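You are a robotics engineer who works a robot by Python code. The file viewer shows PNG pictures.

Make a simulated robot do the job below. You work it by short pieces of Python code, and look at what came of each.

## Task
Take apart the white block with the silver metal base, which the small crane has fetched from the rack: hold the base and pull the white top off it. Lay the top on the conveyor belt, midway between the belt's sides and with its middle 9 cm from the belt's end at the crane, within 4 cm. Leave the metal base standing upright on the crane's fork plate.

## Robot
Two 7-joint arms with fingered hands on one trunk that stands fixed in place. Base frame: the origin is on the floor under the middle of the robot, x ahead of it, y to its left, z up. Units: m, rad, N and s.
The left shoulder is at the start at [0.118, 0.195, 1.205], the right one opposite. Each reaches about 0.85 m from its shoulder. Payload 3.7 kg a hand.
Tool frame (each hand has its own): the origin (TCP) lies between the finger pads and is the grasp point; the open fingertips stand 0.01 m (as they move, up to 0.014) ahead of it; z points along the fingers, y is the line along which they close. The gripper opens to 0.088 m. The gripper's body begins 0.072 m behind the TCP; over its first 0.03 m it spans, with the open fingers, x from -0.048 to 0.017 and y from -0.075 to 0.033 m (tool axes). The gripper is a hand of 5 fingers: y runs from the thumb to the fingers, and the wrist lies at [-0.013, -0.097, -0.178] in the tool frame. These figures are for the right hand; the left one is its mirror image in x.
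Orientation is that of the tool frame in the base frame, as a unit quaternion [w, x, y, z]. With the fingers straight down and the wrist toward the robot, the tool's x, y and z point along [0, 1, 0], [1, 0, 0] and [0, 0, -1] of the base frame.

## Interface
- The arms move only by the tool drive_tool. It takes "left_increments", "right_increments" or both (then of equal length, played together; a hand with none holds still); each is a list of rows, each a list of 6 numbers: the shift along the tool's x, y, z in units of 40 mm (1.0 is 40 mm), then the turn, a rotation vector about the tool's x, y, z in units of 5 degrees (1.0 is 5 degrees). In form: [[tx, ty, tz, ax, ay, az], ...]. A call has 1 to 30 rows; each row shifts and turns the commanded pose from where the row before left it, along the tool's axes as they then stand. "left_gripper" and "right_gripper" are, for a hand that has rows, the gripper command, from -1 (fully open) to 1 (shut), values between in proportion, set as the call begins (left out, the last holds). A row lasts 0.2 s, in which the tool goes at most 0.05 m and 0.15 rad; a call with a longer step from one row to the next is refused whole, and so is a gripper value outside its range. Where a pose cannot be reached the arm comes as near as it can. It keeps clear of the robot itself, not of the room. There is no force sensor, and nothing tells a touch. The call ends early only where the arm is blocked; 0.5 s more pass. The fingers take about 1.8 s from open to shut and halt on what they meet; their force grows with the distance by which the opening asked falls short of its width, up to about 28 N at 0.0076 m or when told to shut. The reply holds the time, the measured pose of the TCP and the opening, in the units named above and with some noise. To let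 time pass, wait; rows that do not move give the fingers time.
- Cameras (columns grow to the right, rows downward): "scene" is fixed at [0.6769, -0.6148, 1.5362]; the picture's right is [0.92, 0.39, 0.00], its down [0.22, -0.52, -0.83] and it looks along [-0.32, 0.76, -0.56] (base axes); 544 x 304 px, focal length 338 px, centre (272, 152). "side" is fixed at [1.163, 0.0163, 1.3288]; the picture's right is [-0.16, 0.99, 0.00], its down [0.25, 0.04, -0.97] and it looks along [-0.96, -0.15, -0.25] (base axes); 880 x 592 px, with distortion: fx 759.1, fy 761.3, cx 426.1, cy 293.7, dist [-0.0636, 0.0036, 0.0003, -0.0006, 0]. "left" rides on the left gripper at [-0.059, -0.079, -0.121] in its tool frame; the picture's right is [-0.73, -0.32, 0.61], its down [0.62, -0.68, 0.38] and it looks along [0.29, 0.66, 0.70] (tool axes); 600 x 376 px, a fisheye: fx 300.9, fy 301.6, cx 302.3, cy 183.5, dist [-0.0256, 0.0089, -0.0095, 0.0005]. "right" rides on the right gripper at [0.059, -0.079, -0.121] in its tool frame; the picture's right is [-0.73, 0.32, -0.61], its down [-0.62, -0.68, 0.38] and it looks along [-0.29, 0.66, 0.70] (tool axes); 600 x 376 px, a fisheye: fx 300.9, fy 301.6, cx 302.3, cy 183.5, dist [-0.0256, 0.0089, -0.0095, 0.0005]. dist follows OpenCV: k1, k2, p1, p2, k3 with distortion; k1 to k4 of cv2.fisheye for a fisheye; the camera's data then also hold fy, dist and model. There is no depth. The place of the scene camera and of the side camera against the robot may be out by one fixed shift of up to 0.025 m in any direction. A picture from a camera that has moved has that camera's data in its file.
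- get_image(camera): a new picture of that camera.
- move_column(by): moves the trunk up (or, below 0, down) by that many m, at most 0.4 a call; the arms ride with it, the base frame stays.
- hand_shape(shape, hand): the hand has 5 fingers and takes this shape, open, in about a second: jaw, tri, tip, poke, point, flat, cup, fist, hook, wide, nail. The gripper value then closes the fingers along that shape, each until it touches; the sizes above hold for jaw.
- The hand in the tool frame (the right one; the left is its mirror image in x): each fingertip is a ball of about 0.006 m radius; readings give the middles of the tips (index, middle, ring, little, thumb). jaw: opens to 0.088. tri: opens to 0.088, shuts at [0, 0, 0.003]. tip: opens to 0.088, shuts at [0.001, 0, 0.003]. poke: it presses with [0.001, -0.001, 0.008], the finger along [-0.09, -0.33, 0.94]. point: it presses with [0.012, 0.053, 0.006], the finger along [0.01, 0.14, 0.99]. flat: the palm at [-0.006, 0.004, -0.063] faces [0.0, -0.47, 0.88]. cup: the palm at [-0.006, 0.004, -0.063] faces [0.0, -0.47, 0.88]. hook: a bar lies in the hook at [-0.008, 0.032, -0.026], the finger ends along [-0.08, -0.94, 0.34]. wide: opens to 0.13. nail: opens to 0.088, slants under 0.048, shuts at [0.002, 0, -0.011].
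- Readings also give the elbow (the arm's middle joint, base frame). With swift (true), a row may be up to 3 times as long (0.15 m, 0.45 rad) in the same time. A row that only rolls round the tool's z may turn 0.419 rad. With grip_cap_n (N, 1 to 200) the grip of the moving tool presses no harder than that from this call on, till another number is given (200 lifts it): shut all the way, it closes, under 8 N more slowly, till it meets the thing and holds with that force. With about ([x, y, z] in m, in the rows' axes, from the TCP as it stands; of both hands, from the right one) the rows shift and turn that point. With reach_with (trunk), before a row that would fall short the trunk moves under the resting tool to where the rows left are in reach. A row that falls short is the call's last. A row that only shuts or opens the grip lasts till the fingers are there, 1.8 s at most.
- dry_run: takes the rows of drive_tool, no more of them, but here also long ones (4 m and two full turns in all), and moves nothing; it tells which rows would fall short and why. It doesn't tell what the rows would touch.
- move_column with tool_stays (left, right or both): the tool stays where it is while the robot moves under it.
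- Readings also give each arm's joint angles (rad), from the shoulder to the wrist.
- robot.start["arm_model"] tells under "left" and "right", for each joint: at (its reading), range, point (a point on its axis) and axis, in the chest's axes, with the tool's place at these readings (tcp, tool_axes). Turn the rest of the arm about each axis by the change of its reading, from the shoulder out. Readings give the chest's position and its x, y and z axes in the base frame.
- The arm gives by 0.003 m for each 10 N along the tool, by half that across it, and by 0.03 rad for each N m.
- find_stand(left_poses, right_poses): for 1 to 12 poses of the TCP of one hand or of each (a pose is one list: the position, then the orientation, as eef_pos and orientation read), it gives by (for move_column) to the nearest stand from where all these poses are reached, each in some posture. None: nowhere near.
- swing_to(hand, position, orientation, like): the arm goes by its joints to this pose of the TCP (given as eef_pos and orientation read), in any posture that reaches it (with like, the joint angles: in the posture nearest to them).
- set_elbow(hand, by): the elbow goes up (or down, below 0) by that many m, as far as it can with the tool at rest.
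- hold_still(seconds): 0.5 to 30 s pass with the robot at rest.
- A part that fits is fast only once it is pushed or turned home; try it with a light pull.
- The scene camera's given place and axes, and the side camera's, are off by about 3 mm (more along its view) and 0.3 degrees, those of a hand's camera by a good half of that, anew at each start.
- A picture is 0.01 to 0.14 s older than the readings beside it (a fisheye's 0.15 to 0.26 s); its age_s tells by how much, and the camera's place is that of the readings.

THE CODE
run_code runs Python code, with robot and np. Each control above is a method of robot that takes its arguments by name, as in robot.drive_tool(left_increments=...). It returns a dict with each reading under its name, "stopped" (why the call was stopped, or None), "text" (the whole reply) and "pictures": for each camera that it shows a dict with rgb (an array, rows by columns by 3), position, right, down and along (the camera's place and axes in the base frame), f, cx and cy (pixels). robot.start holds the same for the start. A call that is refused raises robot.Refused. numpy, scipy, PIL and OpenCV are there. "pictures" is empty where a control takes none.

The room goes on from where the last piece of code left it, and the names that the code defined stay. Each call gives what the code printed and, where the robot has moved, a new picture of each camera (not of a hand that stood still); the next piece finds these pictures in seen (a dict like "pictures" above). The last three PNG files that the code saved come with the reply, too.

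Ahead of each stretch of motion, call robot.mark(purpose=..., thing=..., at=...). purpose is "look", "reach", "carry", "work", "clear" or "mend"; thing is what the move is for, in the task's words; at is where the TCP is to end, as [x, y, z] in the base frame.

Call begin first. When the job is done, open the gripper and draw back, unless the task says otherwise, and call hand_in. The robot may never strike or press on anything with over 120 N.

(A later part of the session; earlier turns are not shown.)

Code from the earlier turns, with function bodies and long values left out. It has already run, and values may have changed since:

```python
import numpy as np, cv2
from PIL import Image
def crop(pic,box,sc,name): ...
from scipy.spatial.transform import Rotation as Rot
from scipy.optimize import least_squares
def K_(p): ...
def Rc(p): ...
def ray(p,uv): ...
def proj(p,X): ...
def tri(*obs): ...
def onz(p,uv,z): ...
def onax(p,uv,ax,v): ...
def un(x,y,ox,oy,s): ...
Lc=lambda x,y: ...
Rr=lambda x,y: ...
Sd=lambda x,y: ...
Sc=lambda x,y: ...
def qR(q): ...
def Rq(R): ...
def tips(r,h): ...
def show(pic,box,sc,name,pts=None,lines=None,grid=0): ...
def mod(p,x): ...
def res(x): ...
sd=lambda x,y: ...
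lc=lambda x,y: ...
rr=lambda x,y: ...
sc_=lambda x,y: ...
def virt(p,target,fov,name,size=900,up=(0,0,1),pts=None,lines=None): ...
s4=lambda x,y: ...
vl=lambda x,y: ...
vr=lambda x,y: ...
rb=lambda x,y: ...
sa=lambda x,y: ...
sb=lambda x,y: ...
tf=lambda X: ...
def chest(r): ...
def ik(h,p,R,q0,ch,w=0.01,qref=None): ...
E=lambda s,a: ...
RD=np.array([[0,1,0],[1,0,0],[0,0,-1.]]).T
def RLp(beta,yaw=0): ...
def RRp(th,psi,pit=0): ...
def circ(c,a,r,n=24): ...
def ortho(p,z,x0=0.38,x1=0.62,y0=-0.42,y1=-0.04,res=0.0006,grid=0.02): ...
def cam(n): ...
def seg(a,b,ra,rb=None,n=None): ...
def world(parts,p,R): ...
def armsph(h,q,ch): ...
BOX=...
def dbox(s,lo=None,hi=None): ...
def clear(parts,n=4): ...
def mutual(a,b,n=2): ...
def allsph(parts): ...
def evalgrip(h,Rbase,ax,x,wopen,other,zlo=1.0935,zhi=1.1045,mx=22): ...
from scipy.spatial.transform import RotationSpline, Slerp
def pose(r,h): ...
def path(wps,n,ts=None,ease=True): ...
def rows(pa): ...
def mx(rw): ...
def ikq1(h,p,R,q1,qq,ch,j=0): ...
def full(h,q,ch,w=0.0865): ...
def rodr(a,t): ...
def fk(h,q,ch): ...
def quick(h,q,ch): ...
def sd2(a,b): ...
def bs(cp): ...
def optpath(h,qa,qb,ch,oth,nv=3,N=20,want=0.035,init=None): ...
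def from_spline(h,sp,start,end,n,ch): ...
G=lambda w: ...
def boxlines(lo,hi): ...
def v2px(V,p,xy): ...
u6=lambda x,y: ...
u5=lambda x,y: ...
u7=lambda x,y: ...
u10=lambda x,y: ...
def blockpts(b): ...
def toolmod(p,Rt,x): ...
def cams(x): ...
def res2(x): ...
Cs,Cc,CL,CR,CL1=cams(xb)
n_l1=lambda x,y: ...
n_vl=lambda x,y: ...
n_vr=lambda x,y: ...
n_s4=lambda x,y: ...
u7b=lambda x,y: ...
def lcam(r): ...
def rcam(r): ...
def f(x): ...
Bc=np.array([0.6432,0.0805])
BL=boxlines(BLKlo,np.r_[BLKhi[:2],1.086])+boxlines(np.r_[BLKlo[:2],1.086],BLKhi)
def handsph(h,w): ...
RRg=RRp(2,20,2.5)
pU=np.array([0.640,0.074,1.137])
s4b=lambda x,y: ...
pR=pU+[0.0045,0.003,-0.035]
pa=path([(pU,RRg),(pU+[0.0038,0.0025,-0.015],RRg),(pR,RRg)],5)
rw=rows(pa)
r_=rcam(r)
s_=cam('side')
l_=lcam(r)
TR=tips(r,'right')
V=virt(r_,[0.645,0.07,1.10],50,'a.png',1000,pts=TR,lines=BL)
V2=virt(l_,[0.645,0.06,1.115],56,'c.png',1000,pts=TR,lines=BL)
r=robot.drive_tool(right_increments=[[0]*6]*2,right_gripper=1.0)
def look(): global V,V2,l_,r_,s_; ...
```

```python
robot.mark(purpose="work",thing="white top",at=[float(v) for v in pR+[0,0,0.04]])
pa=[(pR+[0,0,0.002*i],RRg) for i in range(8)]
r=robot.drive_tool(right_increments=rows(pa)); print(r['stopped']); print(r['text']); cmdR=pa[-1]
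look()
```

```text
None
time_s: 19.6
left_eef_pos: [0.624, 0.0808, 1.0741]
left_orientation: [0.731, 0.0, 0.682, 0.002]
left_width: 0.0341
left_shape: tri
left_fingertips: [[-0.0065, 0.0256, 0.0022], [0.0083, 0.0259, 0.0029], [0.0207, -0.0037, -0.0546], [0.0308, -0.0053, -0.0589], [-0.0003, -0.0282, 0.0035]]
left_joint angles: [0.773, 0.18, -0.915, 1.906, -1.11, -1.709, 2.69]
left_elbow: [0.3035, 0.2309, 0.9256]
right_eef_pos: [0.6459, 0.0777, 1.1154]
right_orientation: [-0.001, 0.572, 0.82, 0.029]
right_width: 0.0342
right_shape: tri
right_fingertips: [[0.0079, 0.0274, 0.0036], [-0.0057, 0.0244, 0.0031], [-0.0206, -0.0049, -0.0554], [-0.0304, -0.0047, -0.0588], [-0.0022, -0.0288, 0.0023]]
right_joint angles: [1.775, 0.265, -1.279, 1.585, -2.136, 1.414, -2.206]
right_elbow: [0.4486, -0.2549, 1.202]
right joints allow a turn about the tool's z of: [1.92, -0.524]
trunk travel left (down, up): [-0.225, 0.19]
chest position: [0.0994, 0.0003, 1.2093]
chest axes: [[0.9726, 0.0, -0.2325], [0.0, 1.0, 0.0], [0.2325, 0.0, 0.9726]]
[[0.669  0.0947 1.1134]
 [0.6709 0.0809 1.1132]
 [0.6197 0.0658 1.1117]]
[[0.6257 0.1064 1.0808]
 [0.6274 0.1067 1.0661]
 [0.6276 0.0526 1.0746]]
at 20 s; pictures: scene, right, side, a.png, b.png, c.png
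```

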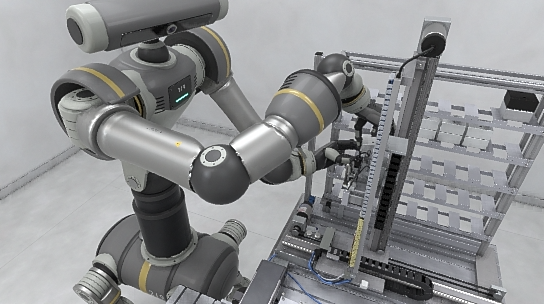

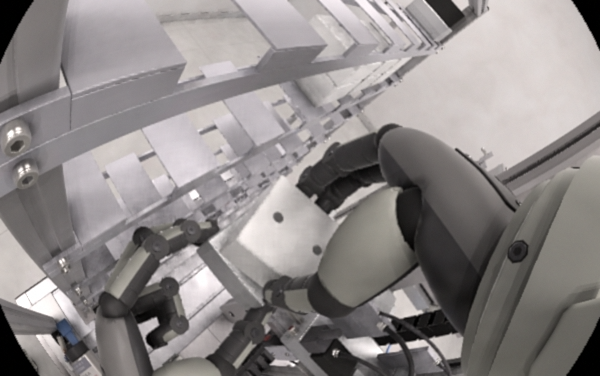

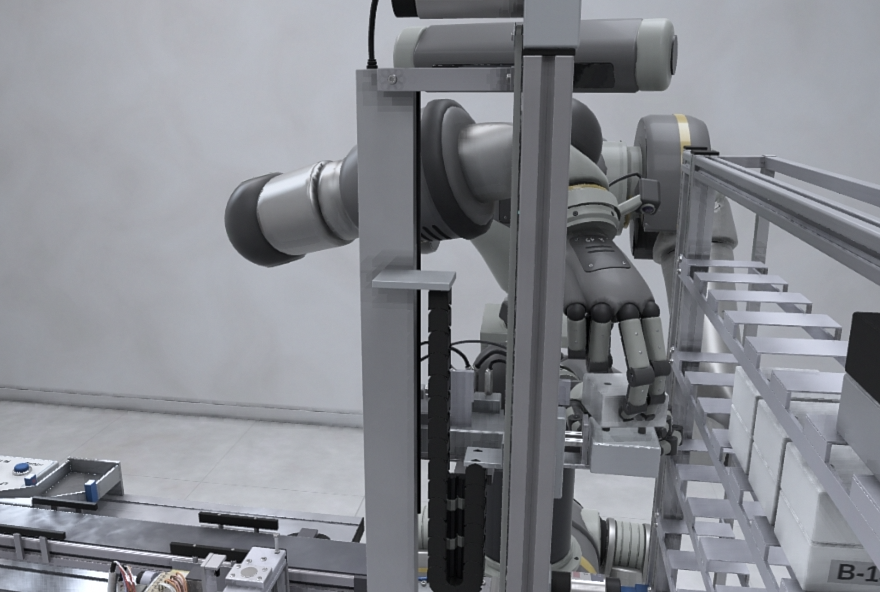

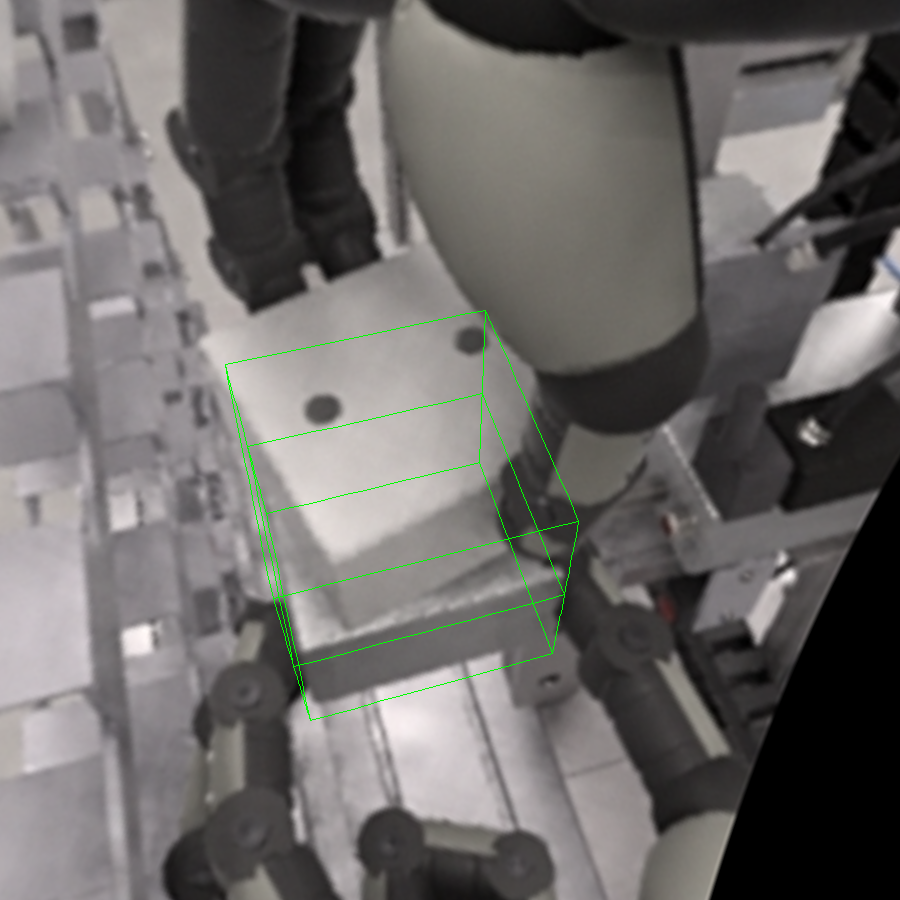

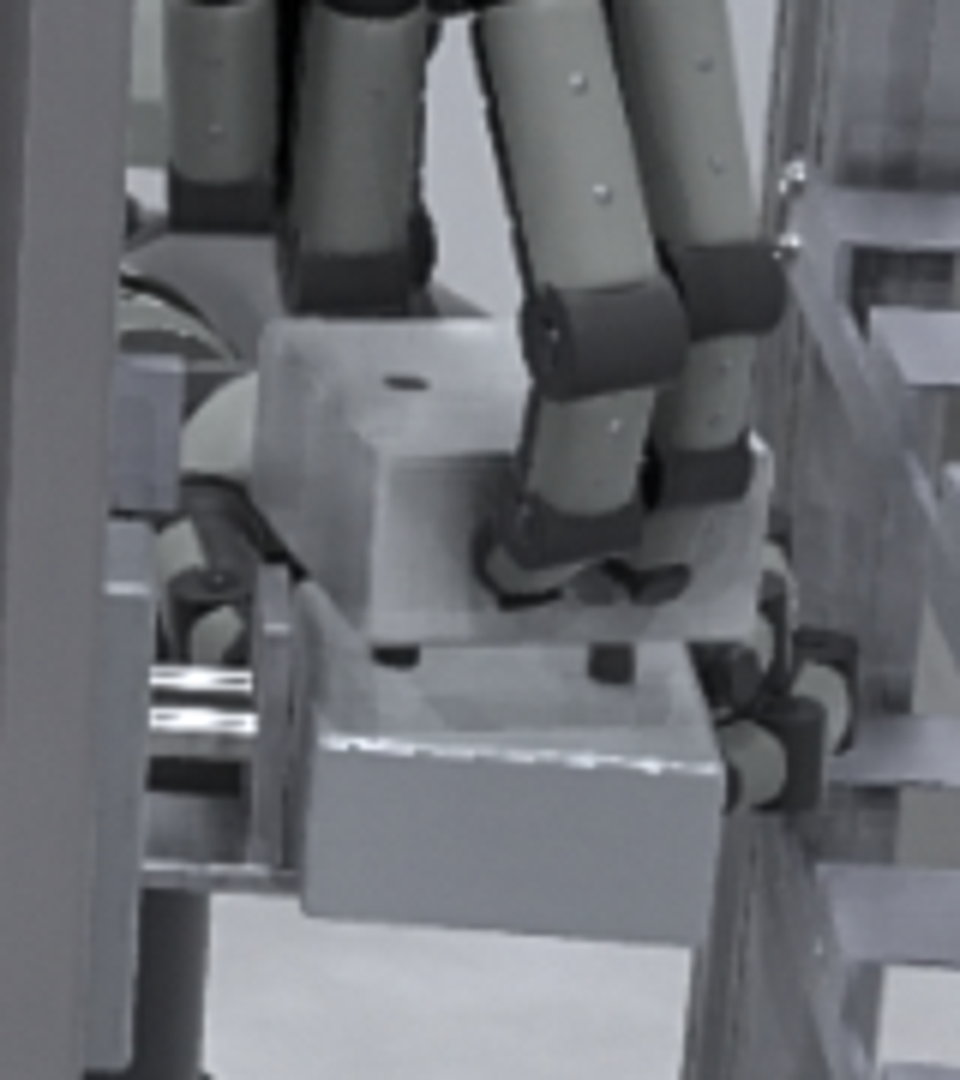

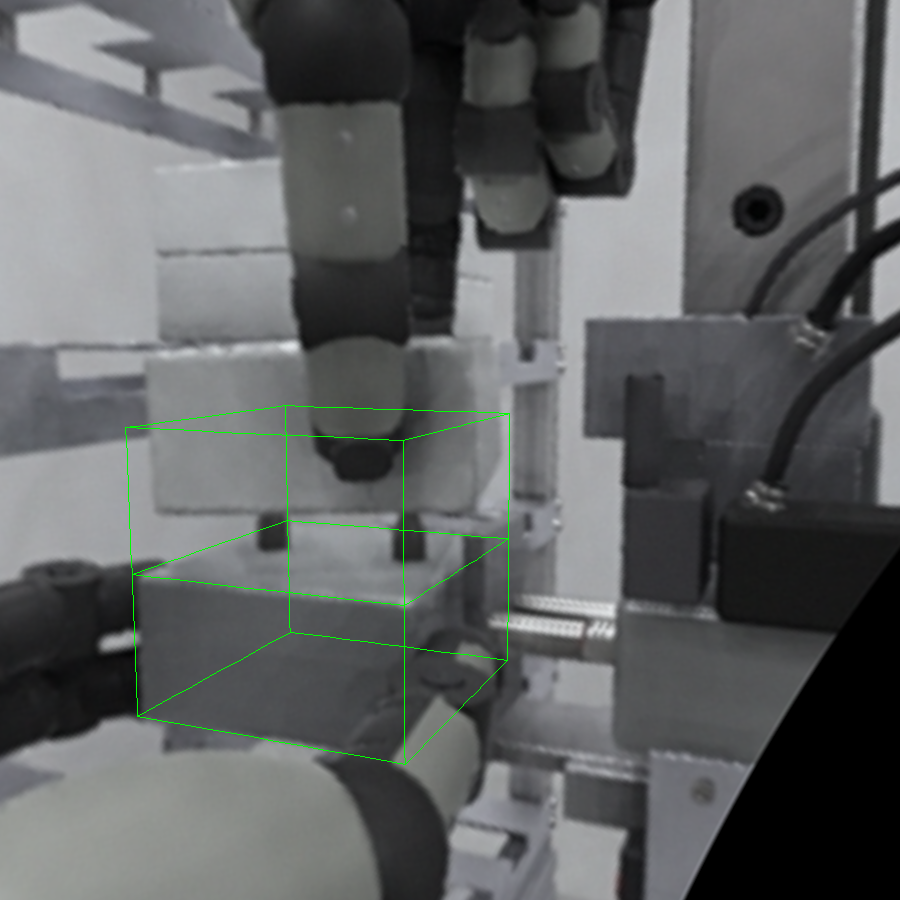

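```python
a2,hh=0.0236,0.0117
TP={'near_l':(-a2,a2,hh),'near_r':(-a2,-a2,hh),'far_r':(a2,-a2,hh),'far_l':(a2,a2,hh),'hole_l':(0,.0132,hh),'hole_r':(0,-.0132,hh)}
for k in('near_l','near_r','far_r','far_l'): TP['b_'+k]=TP[k][:2]+(-hh,)
sb6=lambda x,y:un(x,y,540,320,6)
obs=[(s_,'near_r',sb6(268,320),1),(s_,'far_r',sb6(381,457),1),(s_,'far_l',sb6(774,445),1),(s_,'b_far_r',sb6(372,640),1),(s_,'b_far_l',sb6(757,641),1),(s_,'hole_r',sb6(407,382),1),
(V2,'near_l',(146,350),5),(V2,'b_near_l',(156,513),5),(V2,'b_near_r',(475,513),5),
(V,'far_l',(199,341),8),(V,'near_l',(338,560),8),(V,'hole_l',(322,408),8),(V,'hole_r',(470,340),8),(V,'b_near_l',(349,628),8)]
def fitpose(obs,x0):
    def f(x):
        R=Rot.from_rotvec(x[3:]).as_matrix(); return np.concatenate([(proj(c,x[:3]+R@TP[k])[0]-uv)/sg for c,k,uv,sg in obs])
    o=least_squares(f,x0,x_scale=[.001]*3+[.02]*3); return o.x,o.fun
xt,fu=fitpose(obs,[.645,.08,1.11,0,0,.2]); print(xt[:3],np.degrees(xt[3:]),fu.round(1))
ph,Rh=pose(r,'right'); tin=Rh.T@(xt[:3]-ph); Rin=Rh.T@Rot.from_rotvec(xt[3:]).as_matrix(); print('in hand',tin)
# belt and gantry, from the start pictures with the refined cameras
sc3=lambda x,y:(Cs,un(x,y,0,400,3)); rb4=lambda x,y:(CR,un(x,y,0,150,4)); lc7=lambda x,y:(CL,un(x,y,500,60,7))
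print('gantry corner near-left',tri(sc3(858,450),rb4(512,488),lc7(490,355)))
print('gantry corner near-right',tri(sc3(762,440),rb4(585,538),lc7(545,275)))
print('pin top',tri(sc3(828,403),lc7(488,285)),'pin foot',tri(sc3(830,458),rb4(530,487),lc7(485,318)))
print('rail end',tri(sc3(834,360),rb4(455,718)))
print('frame start far',tri(rb4(362,460),lc7(428,598),(Cc,un(908,420,150,220,7))),'near',tri(rb4(293,570),lc7(563,728),(Cc,un(750,352,150,220,7))))
z=0.849
Image.fromarray(np.vstack([np.hstack([ortho(CR,z,.42,.58,-.30,-.08,.00035,.01),ortho(CL,z,.42,.58,-.30,-.08,.00035,.01)]),np.hstack([ortho(Cs,z,.42,.58,-.30,-.08,.00035,.01),ortho(Cc,z,.42,.58,-.30,-.08,.00035,.01)])])).save('a.png')
```

```text
[0.6446 0.079  1.1112] [-1.247  -2.4667 15.0978] [-1.5  0.7  0.2 -0.6  0.2  0.2 -0.8  1.  -0.1 -0.7 -0.8  0.5  0.3  0.4  0.9 -1.  -0.4 -1.4 -1.3 -0.2 -1.4  1.1 -0.7  0.8 -0.4  0.4 -0.7  1.4]
in hand [ 0.0015 -0.0009  0.0043]
gantry corner near-left (array([ 0.5405, -0.2224,  0.8854]), [0.0029, 0.0019, 0.0039])
gantry corner near-right (array([ 0.5421, -0.2574,  0.8876]), [0.001, 0.0018, 0.0018])
pin top (array([ 0.5466, -0.2284,  0.9064]), [0.0036, 0.0036]) pin foot (array([ 0.5472, -0.2294,  0.8871]), [0.0025, 0.0004, 0.0023])
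rail end (array([ 0.4515, -0.259 ,  0.8655]), [0.0069, 0.0069])
frame start far (array([ 0.5149, -0.1609,  0.8449]), [0.0023, 0.0016, 0.0015]) near (array([ 0.4562, -0.1615,  0.8491]), [0.0034, 0.0018, 0.0023])
at 20 s; pictures: a.png
```

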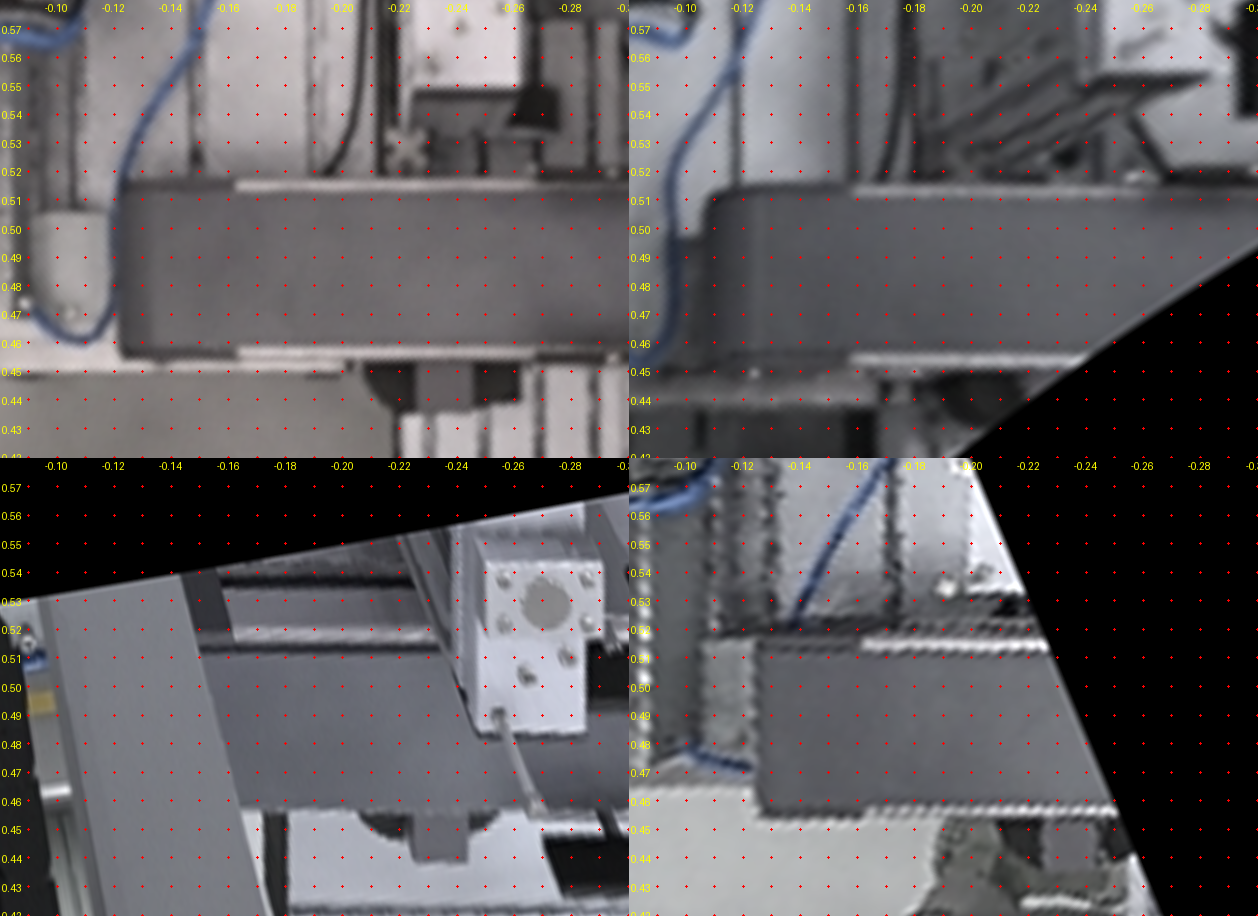

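```python
BOX.update({'gantry':([.540,-.262,.8],[.75,-.220,.888]),'pin':([.543,-.233,.8],[.551,-.225,.908]),'belt':([.452,-.9,.8],[.52,-.12,.849]),'rails':([.448,-.37,.85],[.458,-.262,.867]),'rails2':([.513,-.37,.85],[.55,-.262,.875])})
BN=list(BOX); BLO=np.array([BOX[k][0] for k in BN]); BHI=np.array([BOX[k][1] for k in BN])
tgt=np.array([0.4855,-0.210,0.849+hh]); RP=Rin.T; pP=tgt-RP@tin; print(pP,np.degrees(Rot.from_matrix(RP@RD.T).as_rotvec()))
g_=np.array([[i,j,k,0.006] for i in np.linspace(-.018,.018,5) for j in np.linspace(-.018,.018,5) for k in(-.006,.006)]); g_[:,:3]=tin+g_[:,:3]@Rin.T
HR=handsph('right',0.047); HR['top']=g_
ch=chest(r); LW=full('left',np.array(r['left_joint angles']),ch,0.045)
LW['base']=np.array([[Bc[0]+i,Bc[1]+j,1.088,.012] for i in(-.012,.012) for j in(-.012,.012)])
sl=Slerp([0,1],Rot.from_matrix([RRg,RP])); m=lambda t:sl(t).as_matrix()
pH=pP+[-0.002,0.002,0.03]
wr=[cmdR,(cmdR[0]+[-0.001,0,0.018],RRg),(np.array([0.618,0.058,1.168]),RRg),(np.array([0.572,0.0,1.195]),RRg),(np.array([0.535,-0.10,1.17]),m(.3)),(np.array([0.495,-0.185,1.05]),m(.75)),(np.array([0.484,-0.207,0.94]),RP),(pH,RP)]
d=np.linalg.norm(np.diff([w[0] for w in wr],axis=0),axis=1)*[2.2,1.5,1.1,1,1,1,1.3]
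pa=path(wr,22,ts=np.r_[0,np.cumsum(d)]); q=np.array(r['right_joint angles'])
for p,R in pa+[(pP,RP)]:
    q,e=ik('right',p,R,q,ch); Wd=world(HR,p,R); A=armsph('right',q,ch); print(p.round(3),q.round(2),clear(Wd,2),clear(A,1),mutual({**Wd,**A},LW,1))
print(clear(world(handsph('right',0.060),pP,RP),6))
rw=rows(pa); print(mx(rw)); print(robot.dry_run(right_increments=rw+rows(path([pa[-1],(pP,RP)],4)))['text'])
```

```text
[ 0.4865 -0.2117  0.8649] [ 3.7671 -0.3652  5.0235]
[0.644 0.077 1.116] [ 1.78  0.26 -1.28  1.58 -2.13  1.42 -2.21] [(0.0068, 'top', 'vplate'), (0.0075, 'little', 'mast')] [(0.0647, 'fore', 'post2')] [(-0.001, 'top', 'base')]
[0.644 0.077 1.121] [ 1.78  0.26 -1.27  1.58 -2.13  1.42 -2.21] [(0.0076, 'little', 'mast'), (0.0087, 'palm', 'mast')] [(0.0651, 'fore', 'post2')] [(0.0037, 'top', 'base')]
[0.644 0.077 1.13 ] [ 1.8   0.26 -1.26  1.57 -2.11  1.43 -2.21] [(0.0081, 'little', 'mast'), (0.0092, 'cam', 'post2')] [(0.0665, 'fore', 'post2')] [(0.0132, 'top', 'base')]
[0.639 0.074 1.146] [ 1.82  0.26 -1.25  1.58 -2.09  1.46 -2.21] [(0.0122, 'little', 'mast'), (0.0123, 'cam', 'post2')] [(0.0735, 'fore', 'post2')] [(0.029, 'top', 'base')]
[0.625 0.064 1.162] [ 1.84  0.3  -1.23  1.64 -2.06  1.5  -2.2 ] [(0.0195, 'top', 'cables'), (0.0224, 'top', 'brk')] [(0.0842, 'fore', 'duct')] [(0.0457, 'top', 'base')]
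[0.61  0.05  1.175] [ 1.86  0.34 -1.2   1.71 -2.03  1.54 -2.18] [(0.0169, 'top', 'cables'), (0.0329, 'middle', 'mast')] [(0.0958, 'fore', 'duct')] [(0.0593, 'top', 'base')]
[0.592 0.03  1.187] [ 1.87  0.4  -1.17  1.8  -1.99  1.58 -2.16] [(0.0245, 'top', 'cables'), (0.0329, 'middle', 'cables')] [(0.1103, 'fore', 'duct')] [(0.073, 'thumb', 'cam')]
[0.575 0.006 1.195] [ 1.87  0.47 -1.14  1.88 -1.95  1.6  -2.15] [(0.0388, 'top', 'cables'), (0.0405, 'middle', 'cables')] [(0.1259, 'fore', 'duct')] [(0.0619, 'thumb', 'cam')]
[ 0.563 -0.021  1.193] [ 1.86  0.56 -1.12  1.97 -1.92  1.62 -2.14] [(0.0451, 'middle', 'cables'), (0.0462, 'top', 'cables')] [(0.1424, 'fore', 'duct')] [(0.0505, 'top', 'cam')]
[ 0.552 -0.052  1.187] [ 1.84  0.65 -1.1   2.05 -1.9   1.62 -2.14] [(0.0473, 'middle', 'cables'), (0.0487, 'top', 'sens')] [(0.1596, 'fore', 'duct')] [(0.0457, 'top', 'cam')]
[ 0.542 -0.082  1.178] [ 1.81  0.75 -1.08  2.12 -1.89  1.61 -2.13] [(0.0465, 'middle', 'sens'), (0.0489, 'middle', 'cables')] [(0.1725, 'fore', 'duct')] [(0.0535, 'top', 'cam')]
[ 0.532 -0.106  1.166] [ 1.78  0.83 -1.07  2.18 -1.88  1.6  -2.12] [(0.0462, 'middle', 'sens'), (0.0496, 'index', 'sens')] [(0.1855, 'fore', 'duct')] [(0.0663, 'top', 'cam')]
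[ 0.523 -0.128  1.148] [ 1.73  0.92 -1.07  2.25 -1.89  1.57 -2.11] [(0.0514, 'middle', 'sens'), (0.0536, 'index', 'sens')] [(0.1997, 'fore', 'duct')] [(0.0811, 'top', 'cam')]
[ 0.513 -0.148  1.124] [ 1.67  1.01 -1.07  2.31 -1.93  1.52 -2.1 ] [(0.0642, 'index', 'sens'), (0.0672, 'middle', 'sens')] [(0.2144, 'fore', 'duct')] [(0.0941, 'top', 'fore')]
[ 0.505 -0.165  1.095] [ 1.6   1.1  -1.09  2.37 -1.98  1.46 -2.09] [(0.079, 'index', 'sens'), (0.0853, 'middle', 'sens')] [(0.2227, 'fore', 'sens')] [(0.0963, 'top', 'fore')]
[ 0.498 -0.179  1.066] [ 1.53  1.17 -1.13  2.41 -2.05  1.4  -2.07] [(0.0933, 'index', 'sens'), (0.0995, 'index', 'carr')] [(0.2199, 'fore', 'sens')] [(0.1031, 'top', 'flange')]
[ 0.493 -0.189  1.037] [ 1.46  1.21 -1.16  2.43 -2.13  1.34 -2.05] [(0.1036, 'index', 'sens'), (0.1092, 'index', 'carr')] [(0.2176, 'fore', 'sens')] [(0.1112, 'top', 'flange')]
[ 0.489 -0.197  1.006] [ 1.39  1.25 -1.21  2.44 -2.24  1.28 -2.01] [(0.0899, 'top', 'pin'), (0.0947, 'middle', 'pin')] [(0.2167, 'fore', 'sens')] [(0.1145, 'cam', 'fore')]
[ 0.486 -0.203  0.973] [ 1.31  1.27 -1.25  2.43 -2.35  1.22 -1.98] [(0.0627, 'top', 'pin'), (0.0642, 'middle', 'pin')] [(0.2181, 'fore', 'sens')] [(0.1045, 'cam', 'flange')]
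[ 0.484 -0.207  0.944] [ 1.25  1.27 -1.29  2.41 -2.45  1.17 -1.94] [(0.0393, 'middle', 'pin'), (0.0432, 'top', 'pin')] [(0.2153, 'fore', 'rails')] [(0.0993, 'cam', 'flange')]
[ 0.484 -0.209  0.918] [ 1.19  1.26 -1.33  2.38 -2.53  1.12 -1.92] [(0.0223, 'middle', 'pin'), (0.0314, 'middle', 'gantry')] [(0.1954, 'fore', 'rails')] [(0.0984, 'cam', 'flange')]
[ 0.484 -0.21   0.902] [ 1.16  1.25 -1.34  2.36 -2.57  1.09 -1.91] [(0.0161, 'middle', 'pin'), (0.0208, 'middle', 'gantry')] [(0.1802, 'fore', 'rails')] [(0.0994, 'cam', 'flange')]
[ 0.485 -0.21   0.895] [ 1.15  1.24 -1.35  2.34 -2.6   1.08 -1.91] [(0.0143, 'middle', 'pin'), (0.0159, 'middle', 'gantry')] [(0.173, 'fore', 'rails')] [(0.1001, 'cam', 'flange')]
[ 0.487 -0.212  0.865] [ 1.09  1.22 -1.38  2.28 -2.68  1.02 -1.88] [(-0.0003, 'top', 'belt'), (0.0051, 'middle', 'gantry')] [(0.1437, 'fore', 'rails')] [(0.1075, 'cam', 'flange')]
[(0.0016, 'middle', 'gantry'), (0.0051, 'middle', 'pin'), (0.0075, 'thumb', 'belt'), (0.0081, 'index', 'belt'), (0.0185, 'index', 'gantry'), (0.0199, 'little', 'rails2')]
(np.float64(0.0345), np.float64(0.03))
every row is in reach
right fingertips at the last pose, as now bent (base frame): [[0.512, -0.201, 0.863], [0.511, -0.215, 0.862], [0.484, -0.237, 0.918], [0.483, -0.247, 0.922], [0.457, -0.216, 0.862]]
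at 20 s; pictures: scene, side
```

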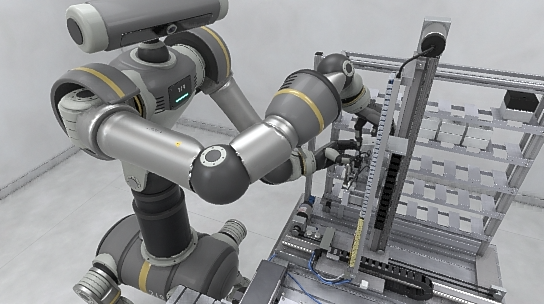

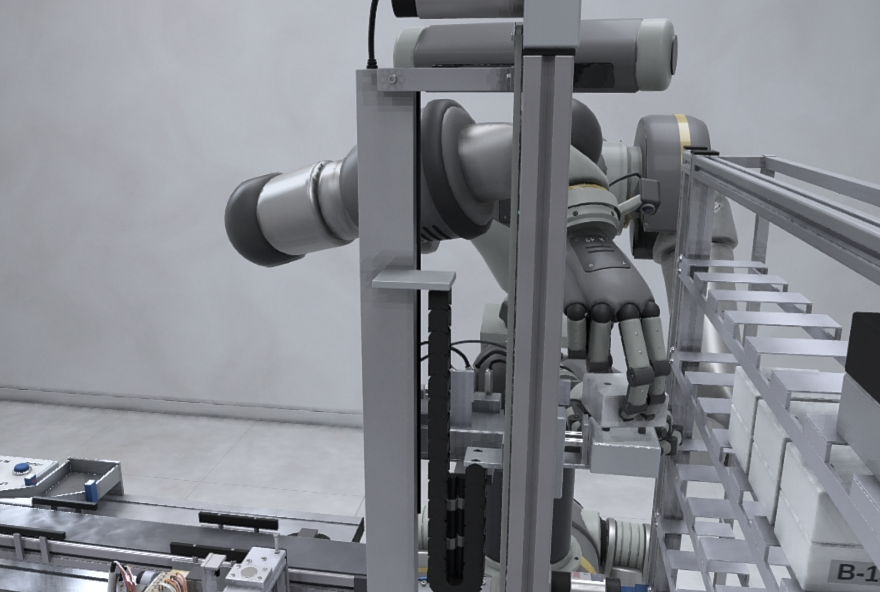

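```python
tgt=np.array([0.4855,-0.208,0.849+hh]); pP=tgt-RP@tin; pH=pP+[-0.001,0.001,0.025]
wr[-1]=(pH,RP); wr[-2]=(np.array([0.485,-0.205,0.94]),RP)
d=np.linalg.norm(np.diff([w[0] for w in wr],axis=0),axis=1)*[2.2,1.5,1.1,1,1,1,1.3]
pa=path(wr,22,ts=np.r_[0,np.cumsum(d)]); rw=rows(pa)
robot.mark(purpose="carry",thing="white top",at=[float(v) for v in pP])
r=robot.drive_tool(right_increments=rw+[[0]*6]); print(r['stopped']); print(r['text']); cmdR=pa[-1]
r_=rcam(r); s_=cam('side'); l_=lcam(r); c_=cam('scene'); ph,Rh=pose(r,'right')
def toplines(c,R): return [(c+R@a,c+R@b) for a,b in boxlines([-a2,-a2,-hh],[a2,a2,hh])]
BELT=[((x_,-0.12,.849),(x_,-0.30,.849)) for x_ in(.458,.513)]+[((.458,-.12,.849),(.513,-.12,.849))]
TLn=toplines(ph+Rh@tin,Rh@Rin)
V=virt(r_,[0.49,-0.2,0.87],64,'a.png',1000,lines=TLn+BELT)
show(s_,(170,420,370,592),6,'b.png',None,TLn+BELT);
V2=virt(l_,[0.645,0.07,1.085],44,'c.png',900,lines=BL[:12])
```

```text
None
time_s: 24.4
left_eef_pos: [0.6241, 0.0808, 1.0741]
left_orientation: [0.731, 0.0, 0.683, 0.001]
left_width: 0.0339
left_shape: tri
left_fingertips: [[-0.0065, 0.0256, 0.0022], [0.0075, 0.026, 0.0031], [0.0223, -0.0035, -0.0554], [0.0308, -0.0053, -0.0589], [-0.0001, -0.0283, 0.0029]]
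left_joint angles: [0.77, 0.18, -0.913, 1.901, -1.108, -1.707, 2.695]
left_elbow: [0.3047, 0.2325, 0.9309]
right_eef_pos: [0.4863, -0.2086, 0.8865]
right_orientation: [-0.02, 0.674, 0.738, 0.025]
right_width: 0.0346
right_shape: tri
right_fingertips: [[0.0067, 0.027, 0.0022], [-0.0076, 0.0239, 0.0026], [-0.0209, -0.0025, -0.0545], [-0.0304, -0.0047, -0.0588], [0.0007, -0.0288, 0.0022]]
right_joint angles: [1.066, 1.222, -1.288, 2.325, -2.618, 1.082, -1.925]
right_elbow: [0.2243, -0.4978, 1.1181]
right joints allow a turn about the tool's z of: [5.411, -0.698]
trunk travel left (down, up): [-0.225, 0.19]
chest position: [0.0998, 0.0, 1.2106]
chest axes: [[0.9735, 0.0, -0.2285], [0.0, 1.0, 0.0], [0.2285, 0.0, 0.9735]]
at 24 s; pictures: scene, right, side, a.png, b.png, c.png
```

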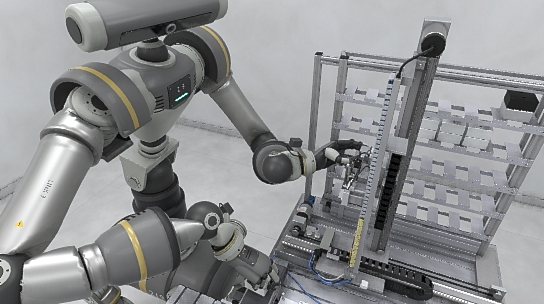

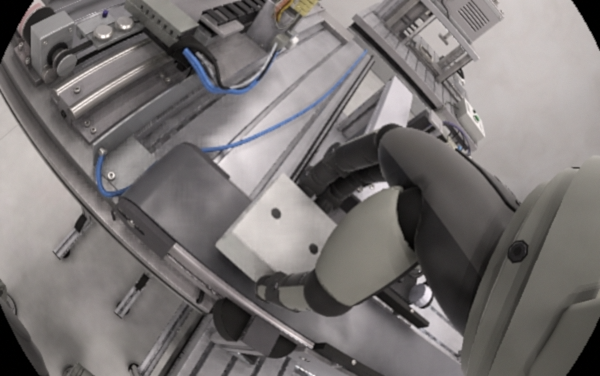

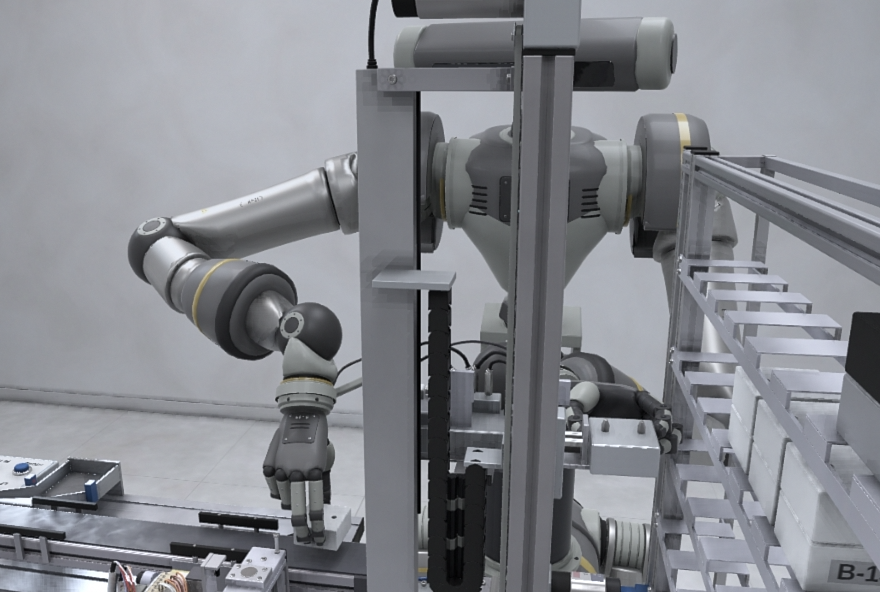

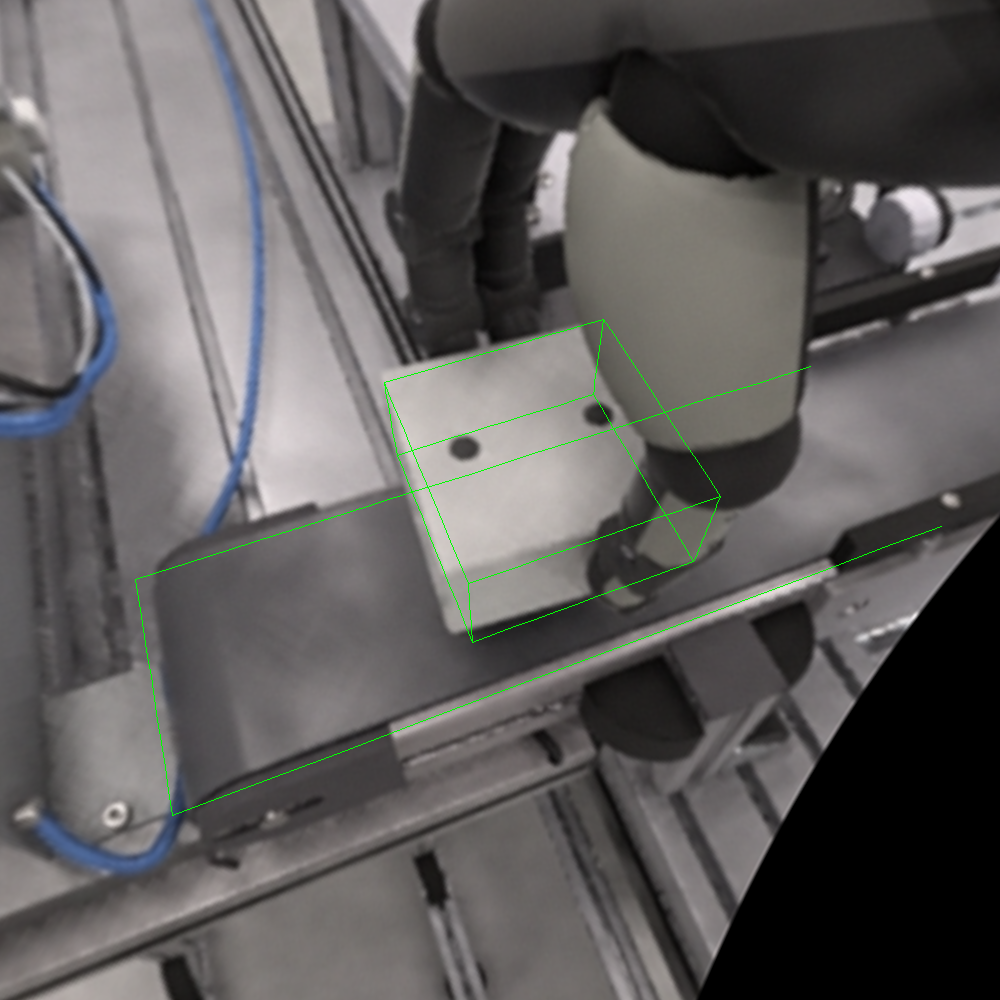

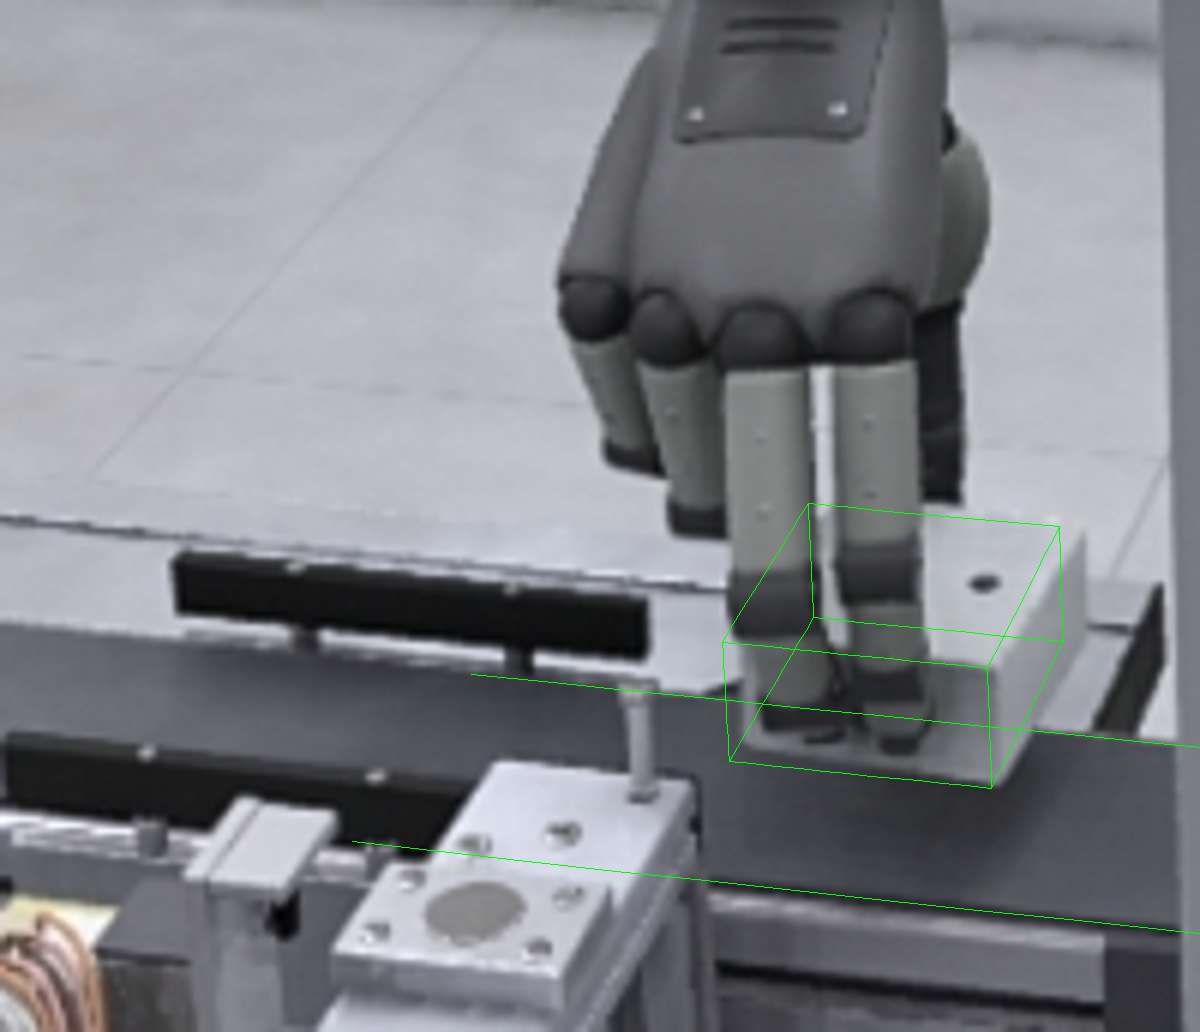

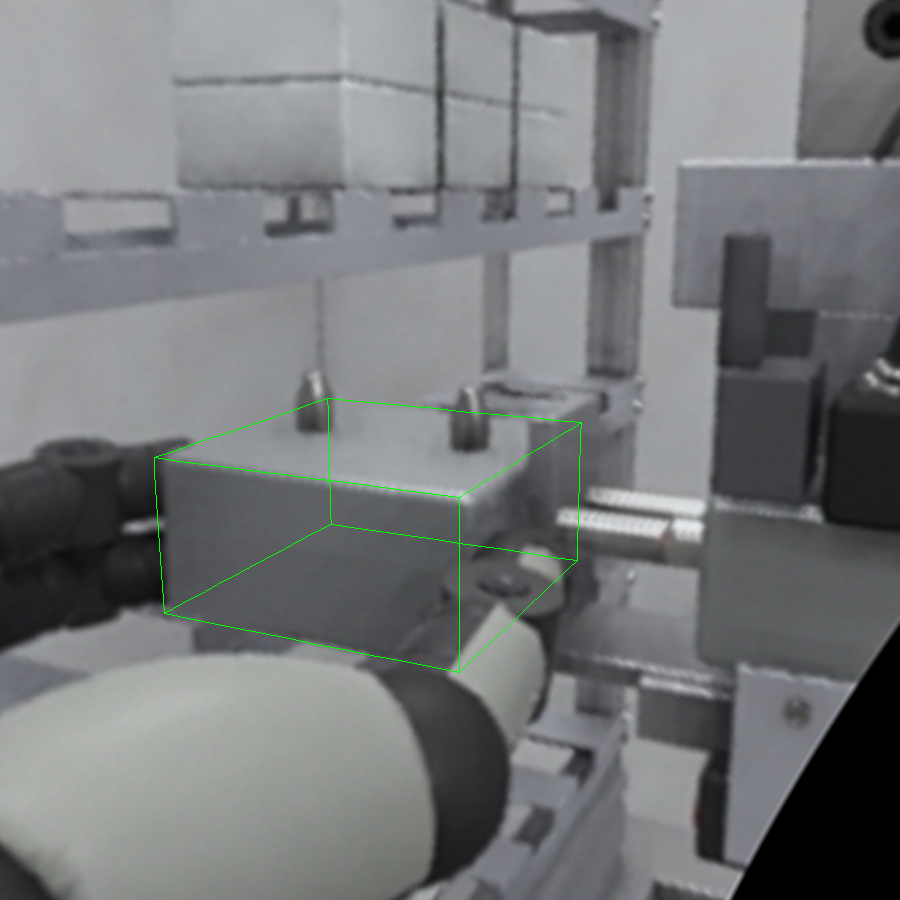

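```python
sc6=lambda x,y:un(x,y,170,420,6)
obs=[(s_,'near_l',sc6(1084,528),1),(s_,'far_l',sc6(1003,669),1),(s_,'b_far_l',sc6(1003,786),1),(s_,'b_far_r',sc6(742,752),1),(s_,'b_near_l',sc6(1084,642),1),(s_,'hole_l',sc6(984,583),1),
(V,'far_l',(381,374),5),(V,'near_l',(447,574),5),(V,'b_near_l',(452,633),5),(V,'hole_l',(464,448),5),(V,'hole_r',(597,414),5)]
xt,fu=fitpose(obs,[.486,-.208,.882,0,0,0]); print(xt[:3],np.degrees(xt[3:]),fu.round(1))
def lineY(*ob):
    def f(x):
        rs=[]
        for c,uv in ob:
            o,d=ray(c,uv); n=np.array([d[2],-d[0]]); n/=np.linalg.norm(n); rs.append(n@(x-o[[0,2]]))
        return rs
    o=least_squares(f,[.48,.85]); return o.x,o.fun
print('near edge',lineY((V,(395,722)),(V,(600,641)),(V,(800,567)),(s_,sc6(470,675)),(s_,sc6(1100,737))))
print('far edge',lineY((V,(320,513)),(V,(380,495)),(V,(830,347)),(s_,sc6(730,878)),(s_,sc6(1100,922))))
print('end',onz(V,(160,640),0.84),onz(V,(175,760),0.84))
print('pin top',onax(s_,sc6(638,683),0,0.547),'middle pip',onax(s_,sc6(770,603),0,0.53))
```

```text
[ 0.4858 -0.2041  0.884 ] [ 0.0955  0.2314 -2.2158] [-1.2 -0.7 -1.5 -0.5 -0.6 -0.  -0.4  0.2 -0.6 -0.5 -0.7  0.6 -1.7 -0.1 -0.8  0.7 -0.3  1.  -0.7  0.7 -0.2  0.1]
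near edge (array([0.4601, 0.8503]), array([-0.0005,  0.0003,  0.0002,  0.0002, -0.0002]))
far edge (array([0.5146, 0.8508]), array([-0.0005, -0.0007,  0.0012, -0.0004,  0.0004]))
end [ 0.5011 -0.1206  0.84  ] [ 0.4722 -0.1196  0.84  ]
pin top [ 0.547  -0.2308  0.9095] middle pip [ 0.53   -0.2136  0.916 ]
at 24 s; pictures: none, as the robot has not moved
```

```python
pP=cmdR[0]+[0.001,-0.0035,-0.0228]; RP2=E('z',2)@RP
pa=path([cmdR,(cmdR[0]+[0.0008,-0.003,-0.013],RP2),(pP,RP2)],5)
robot.mark(purpose="carry",thing="white top",at=[float(v) for v in pP])
r=robot.drive_tool(right_increments=rows(pa)+[[0]*6]); print(r['stopped']); print(r['text']); cmdR=pa[-1]
r_=rcam(r); s_=cam('side')
BELT=[((x_,-0.12,.8505),(x_,-0.30,.8505)) for x_ in(.460,.5146)]
TLn=toplines(np.array([.487,-.208,.8505+hh]),np.eye(3))
V=virt(r_,[0.49,-0.2,0.86],64,'a.png',1000,lines=TLn+BELT)
show(s_,(170,420,370,592),6,'b.png',None,TLn+BELT);
```

```text
None
time_s: 25.7
left_eef_pos: [0.6238, 0.0809, 1.0743]
left_orientation: [0.731, 0.0, 0.683, 0.001]
left_width: 0.0339
left_shape: tri
left_fingertips: [[-0.0065, 0.0256, 0.0022], [0.0075, 0.026, 0.0031], [0.0223, -0.0035, -0.0554], [0.0308, -0.0053, -0.0589], [-0.0022, -0.0278, 0.0033]]
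left_joint angles: [0.77, 0.18, -0.915, 1.899, -1.108, -1.707, 2.695]
left_elbow: [0.3047, 0.2325, 0.9309]
right_eef_pos: [0.4851, -0.2115, 0.8664]
right_orientation: [-0.02, 0.663, 0.748, 0.024]
right_width: 0.0345
right_shape: tri
right_fingertips: [[0.0067, 0.027, 0.0022], [-0.0064, 0.0248, 0.0032], [-0.0209, -0.0025, -0.0545], [-0.0304, -0.0047, -0.0588], [0.0004, -0.0285, 0.0022]]
right_joint angles: [1.026, 1.222, -1.309, 2.283, -2.66, 1.009, -1.944]
right_elbow: [0.2233, -0.5001, 1.1129]
right joints allow a turn about the tool's z of: [5.411, -0.698]
trunk travel left (down, up): [-0.225, 0.19]
chest position: [0.0994, 0.0001, 1.2107]
chest axes: [[0.9737, 0.0, -0.228], [0.0, 1.0, -0.0001], [0.228, 0.0001, 0.9737]]
at 26 s; pictures: scene, right, side, a.png, b.png
```

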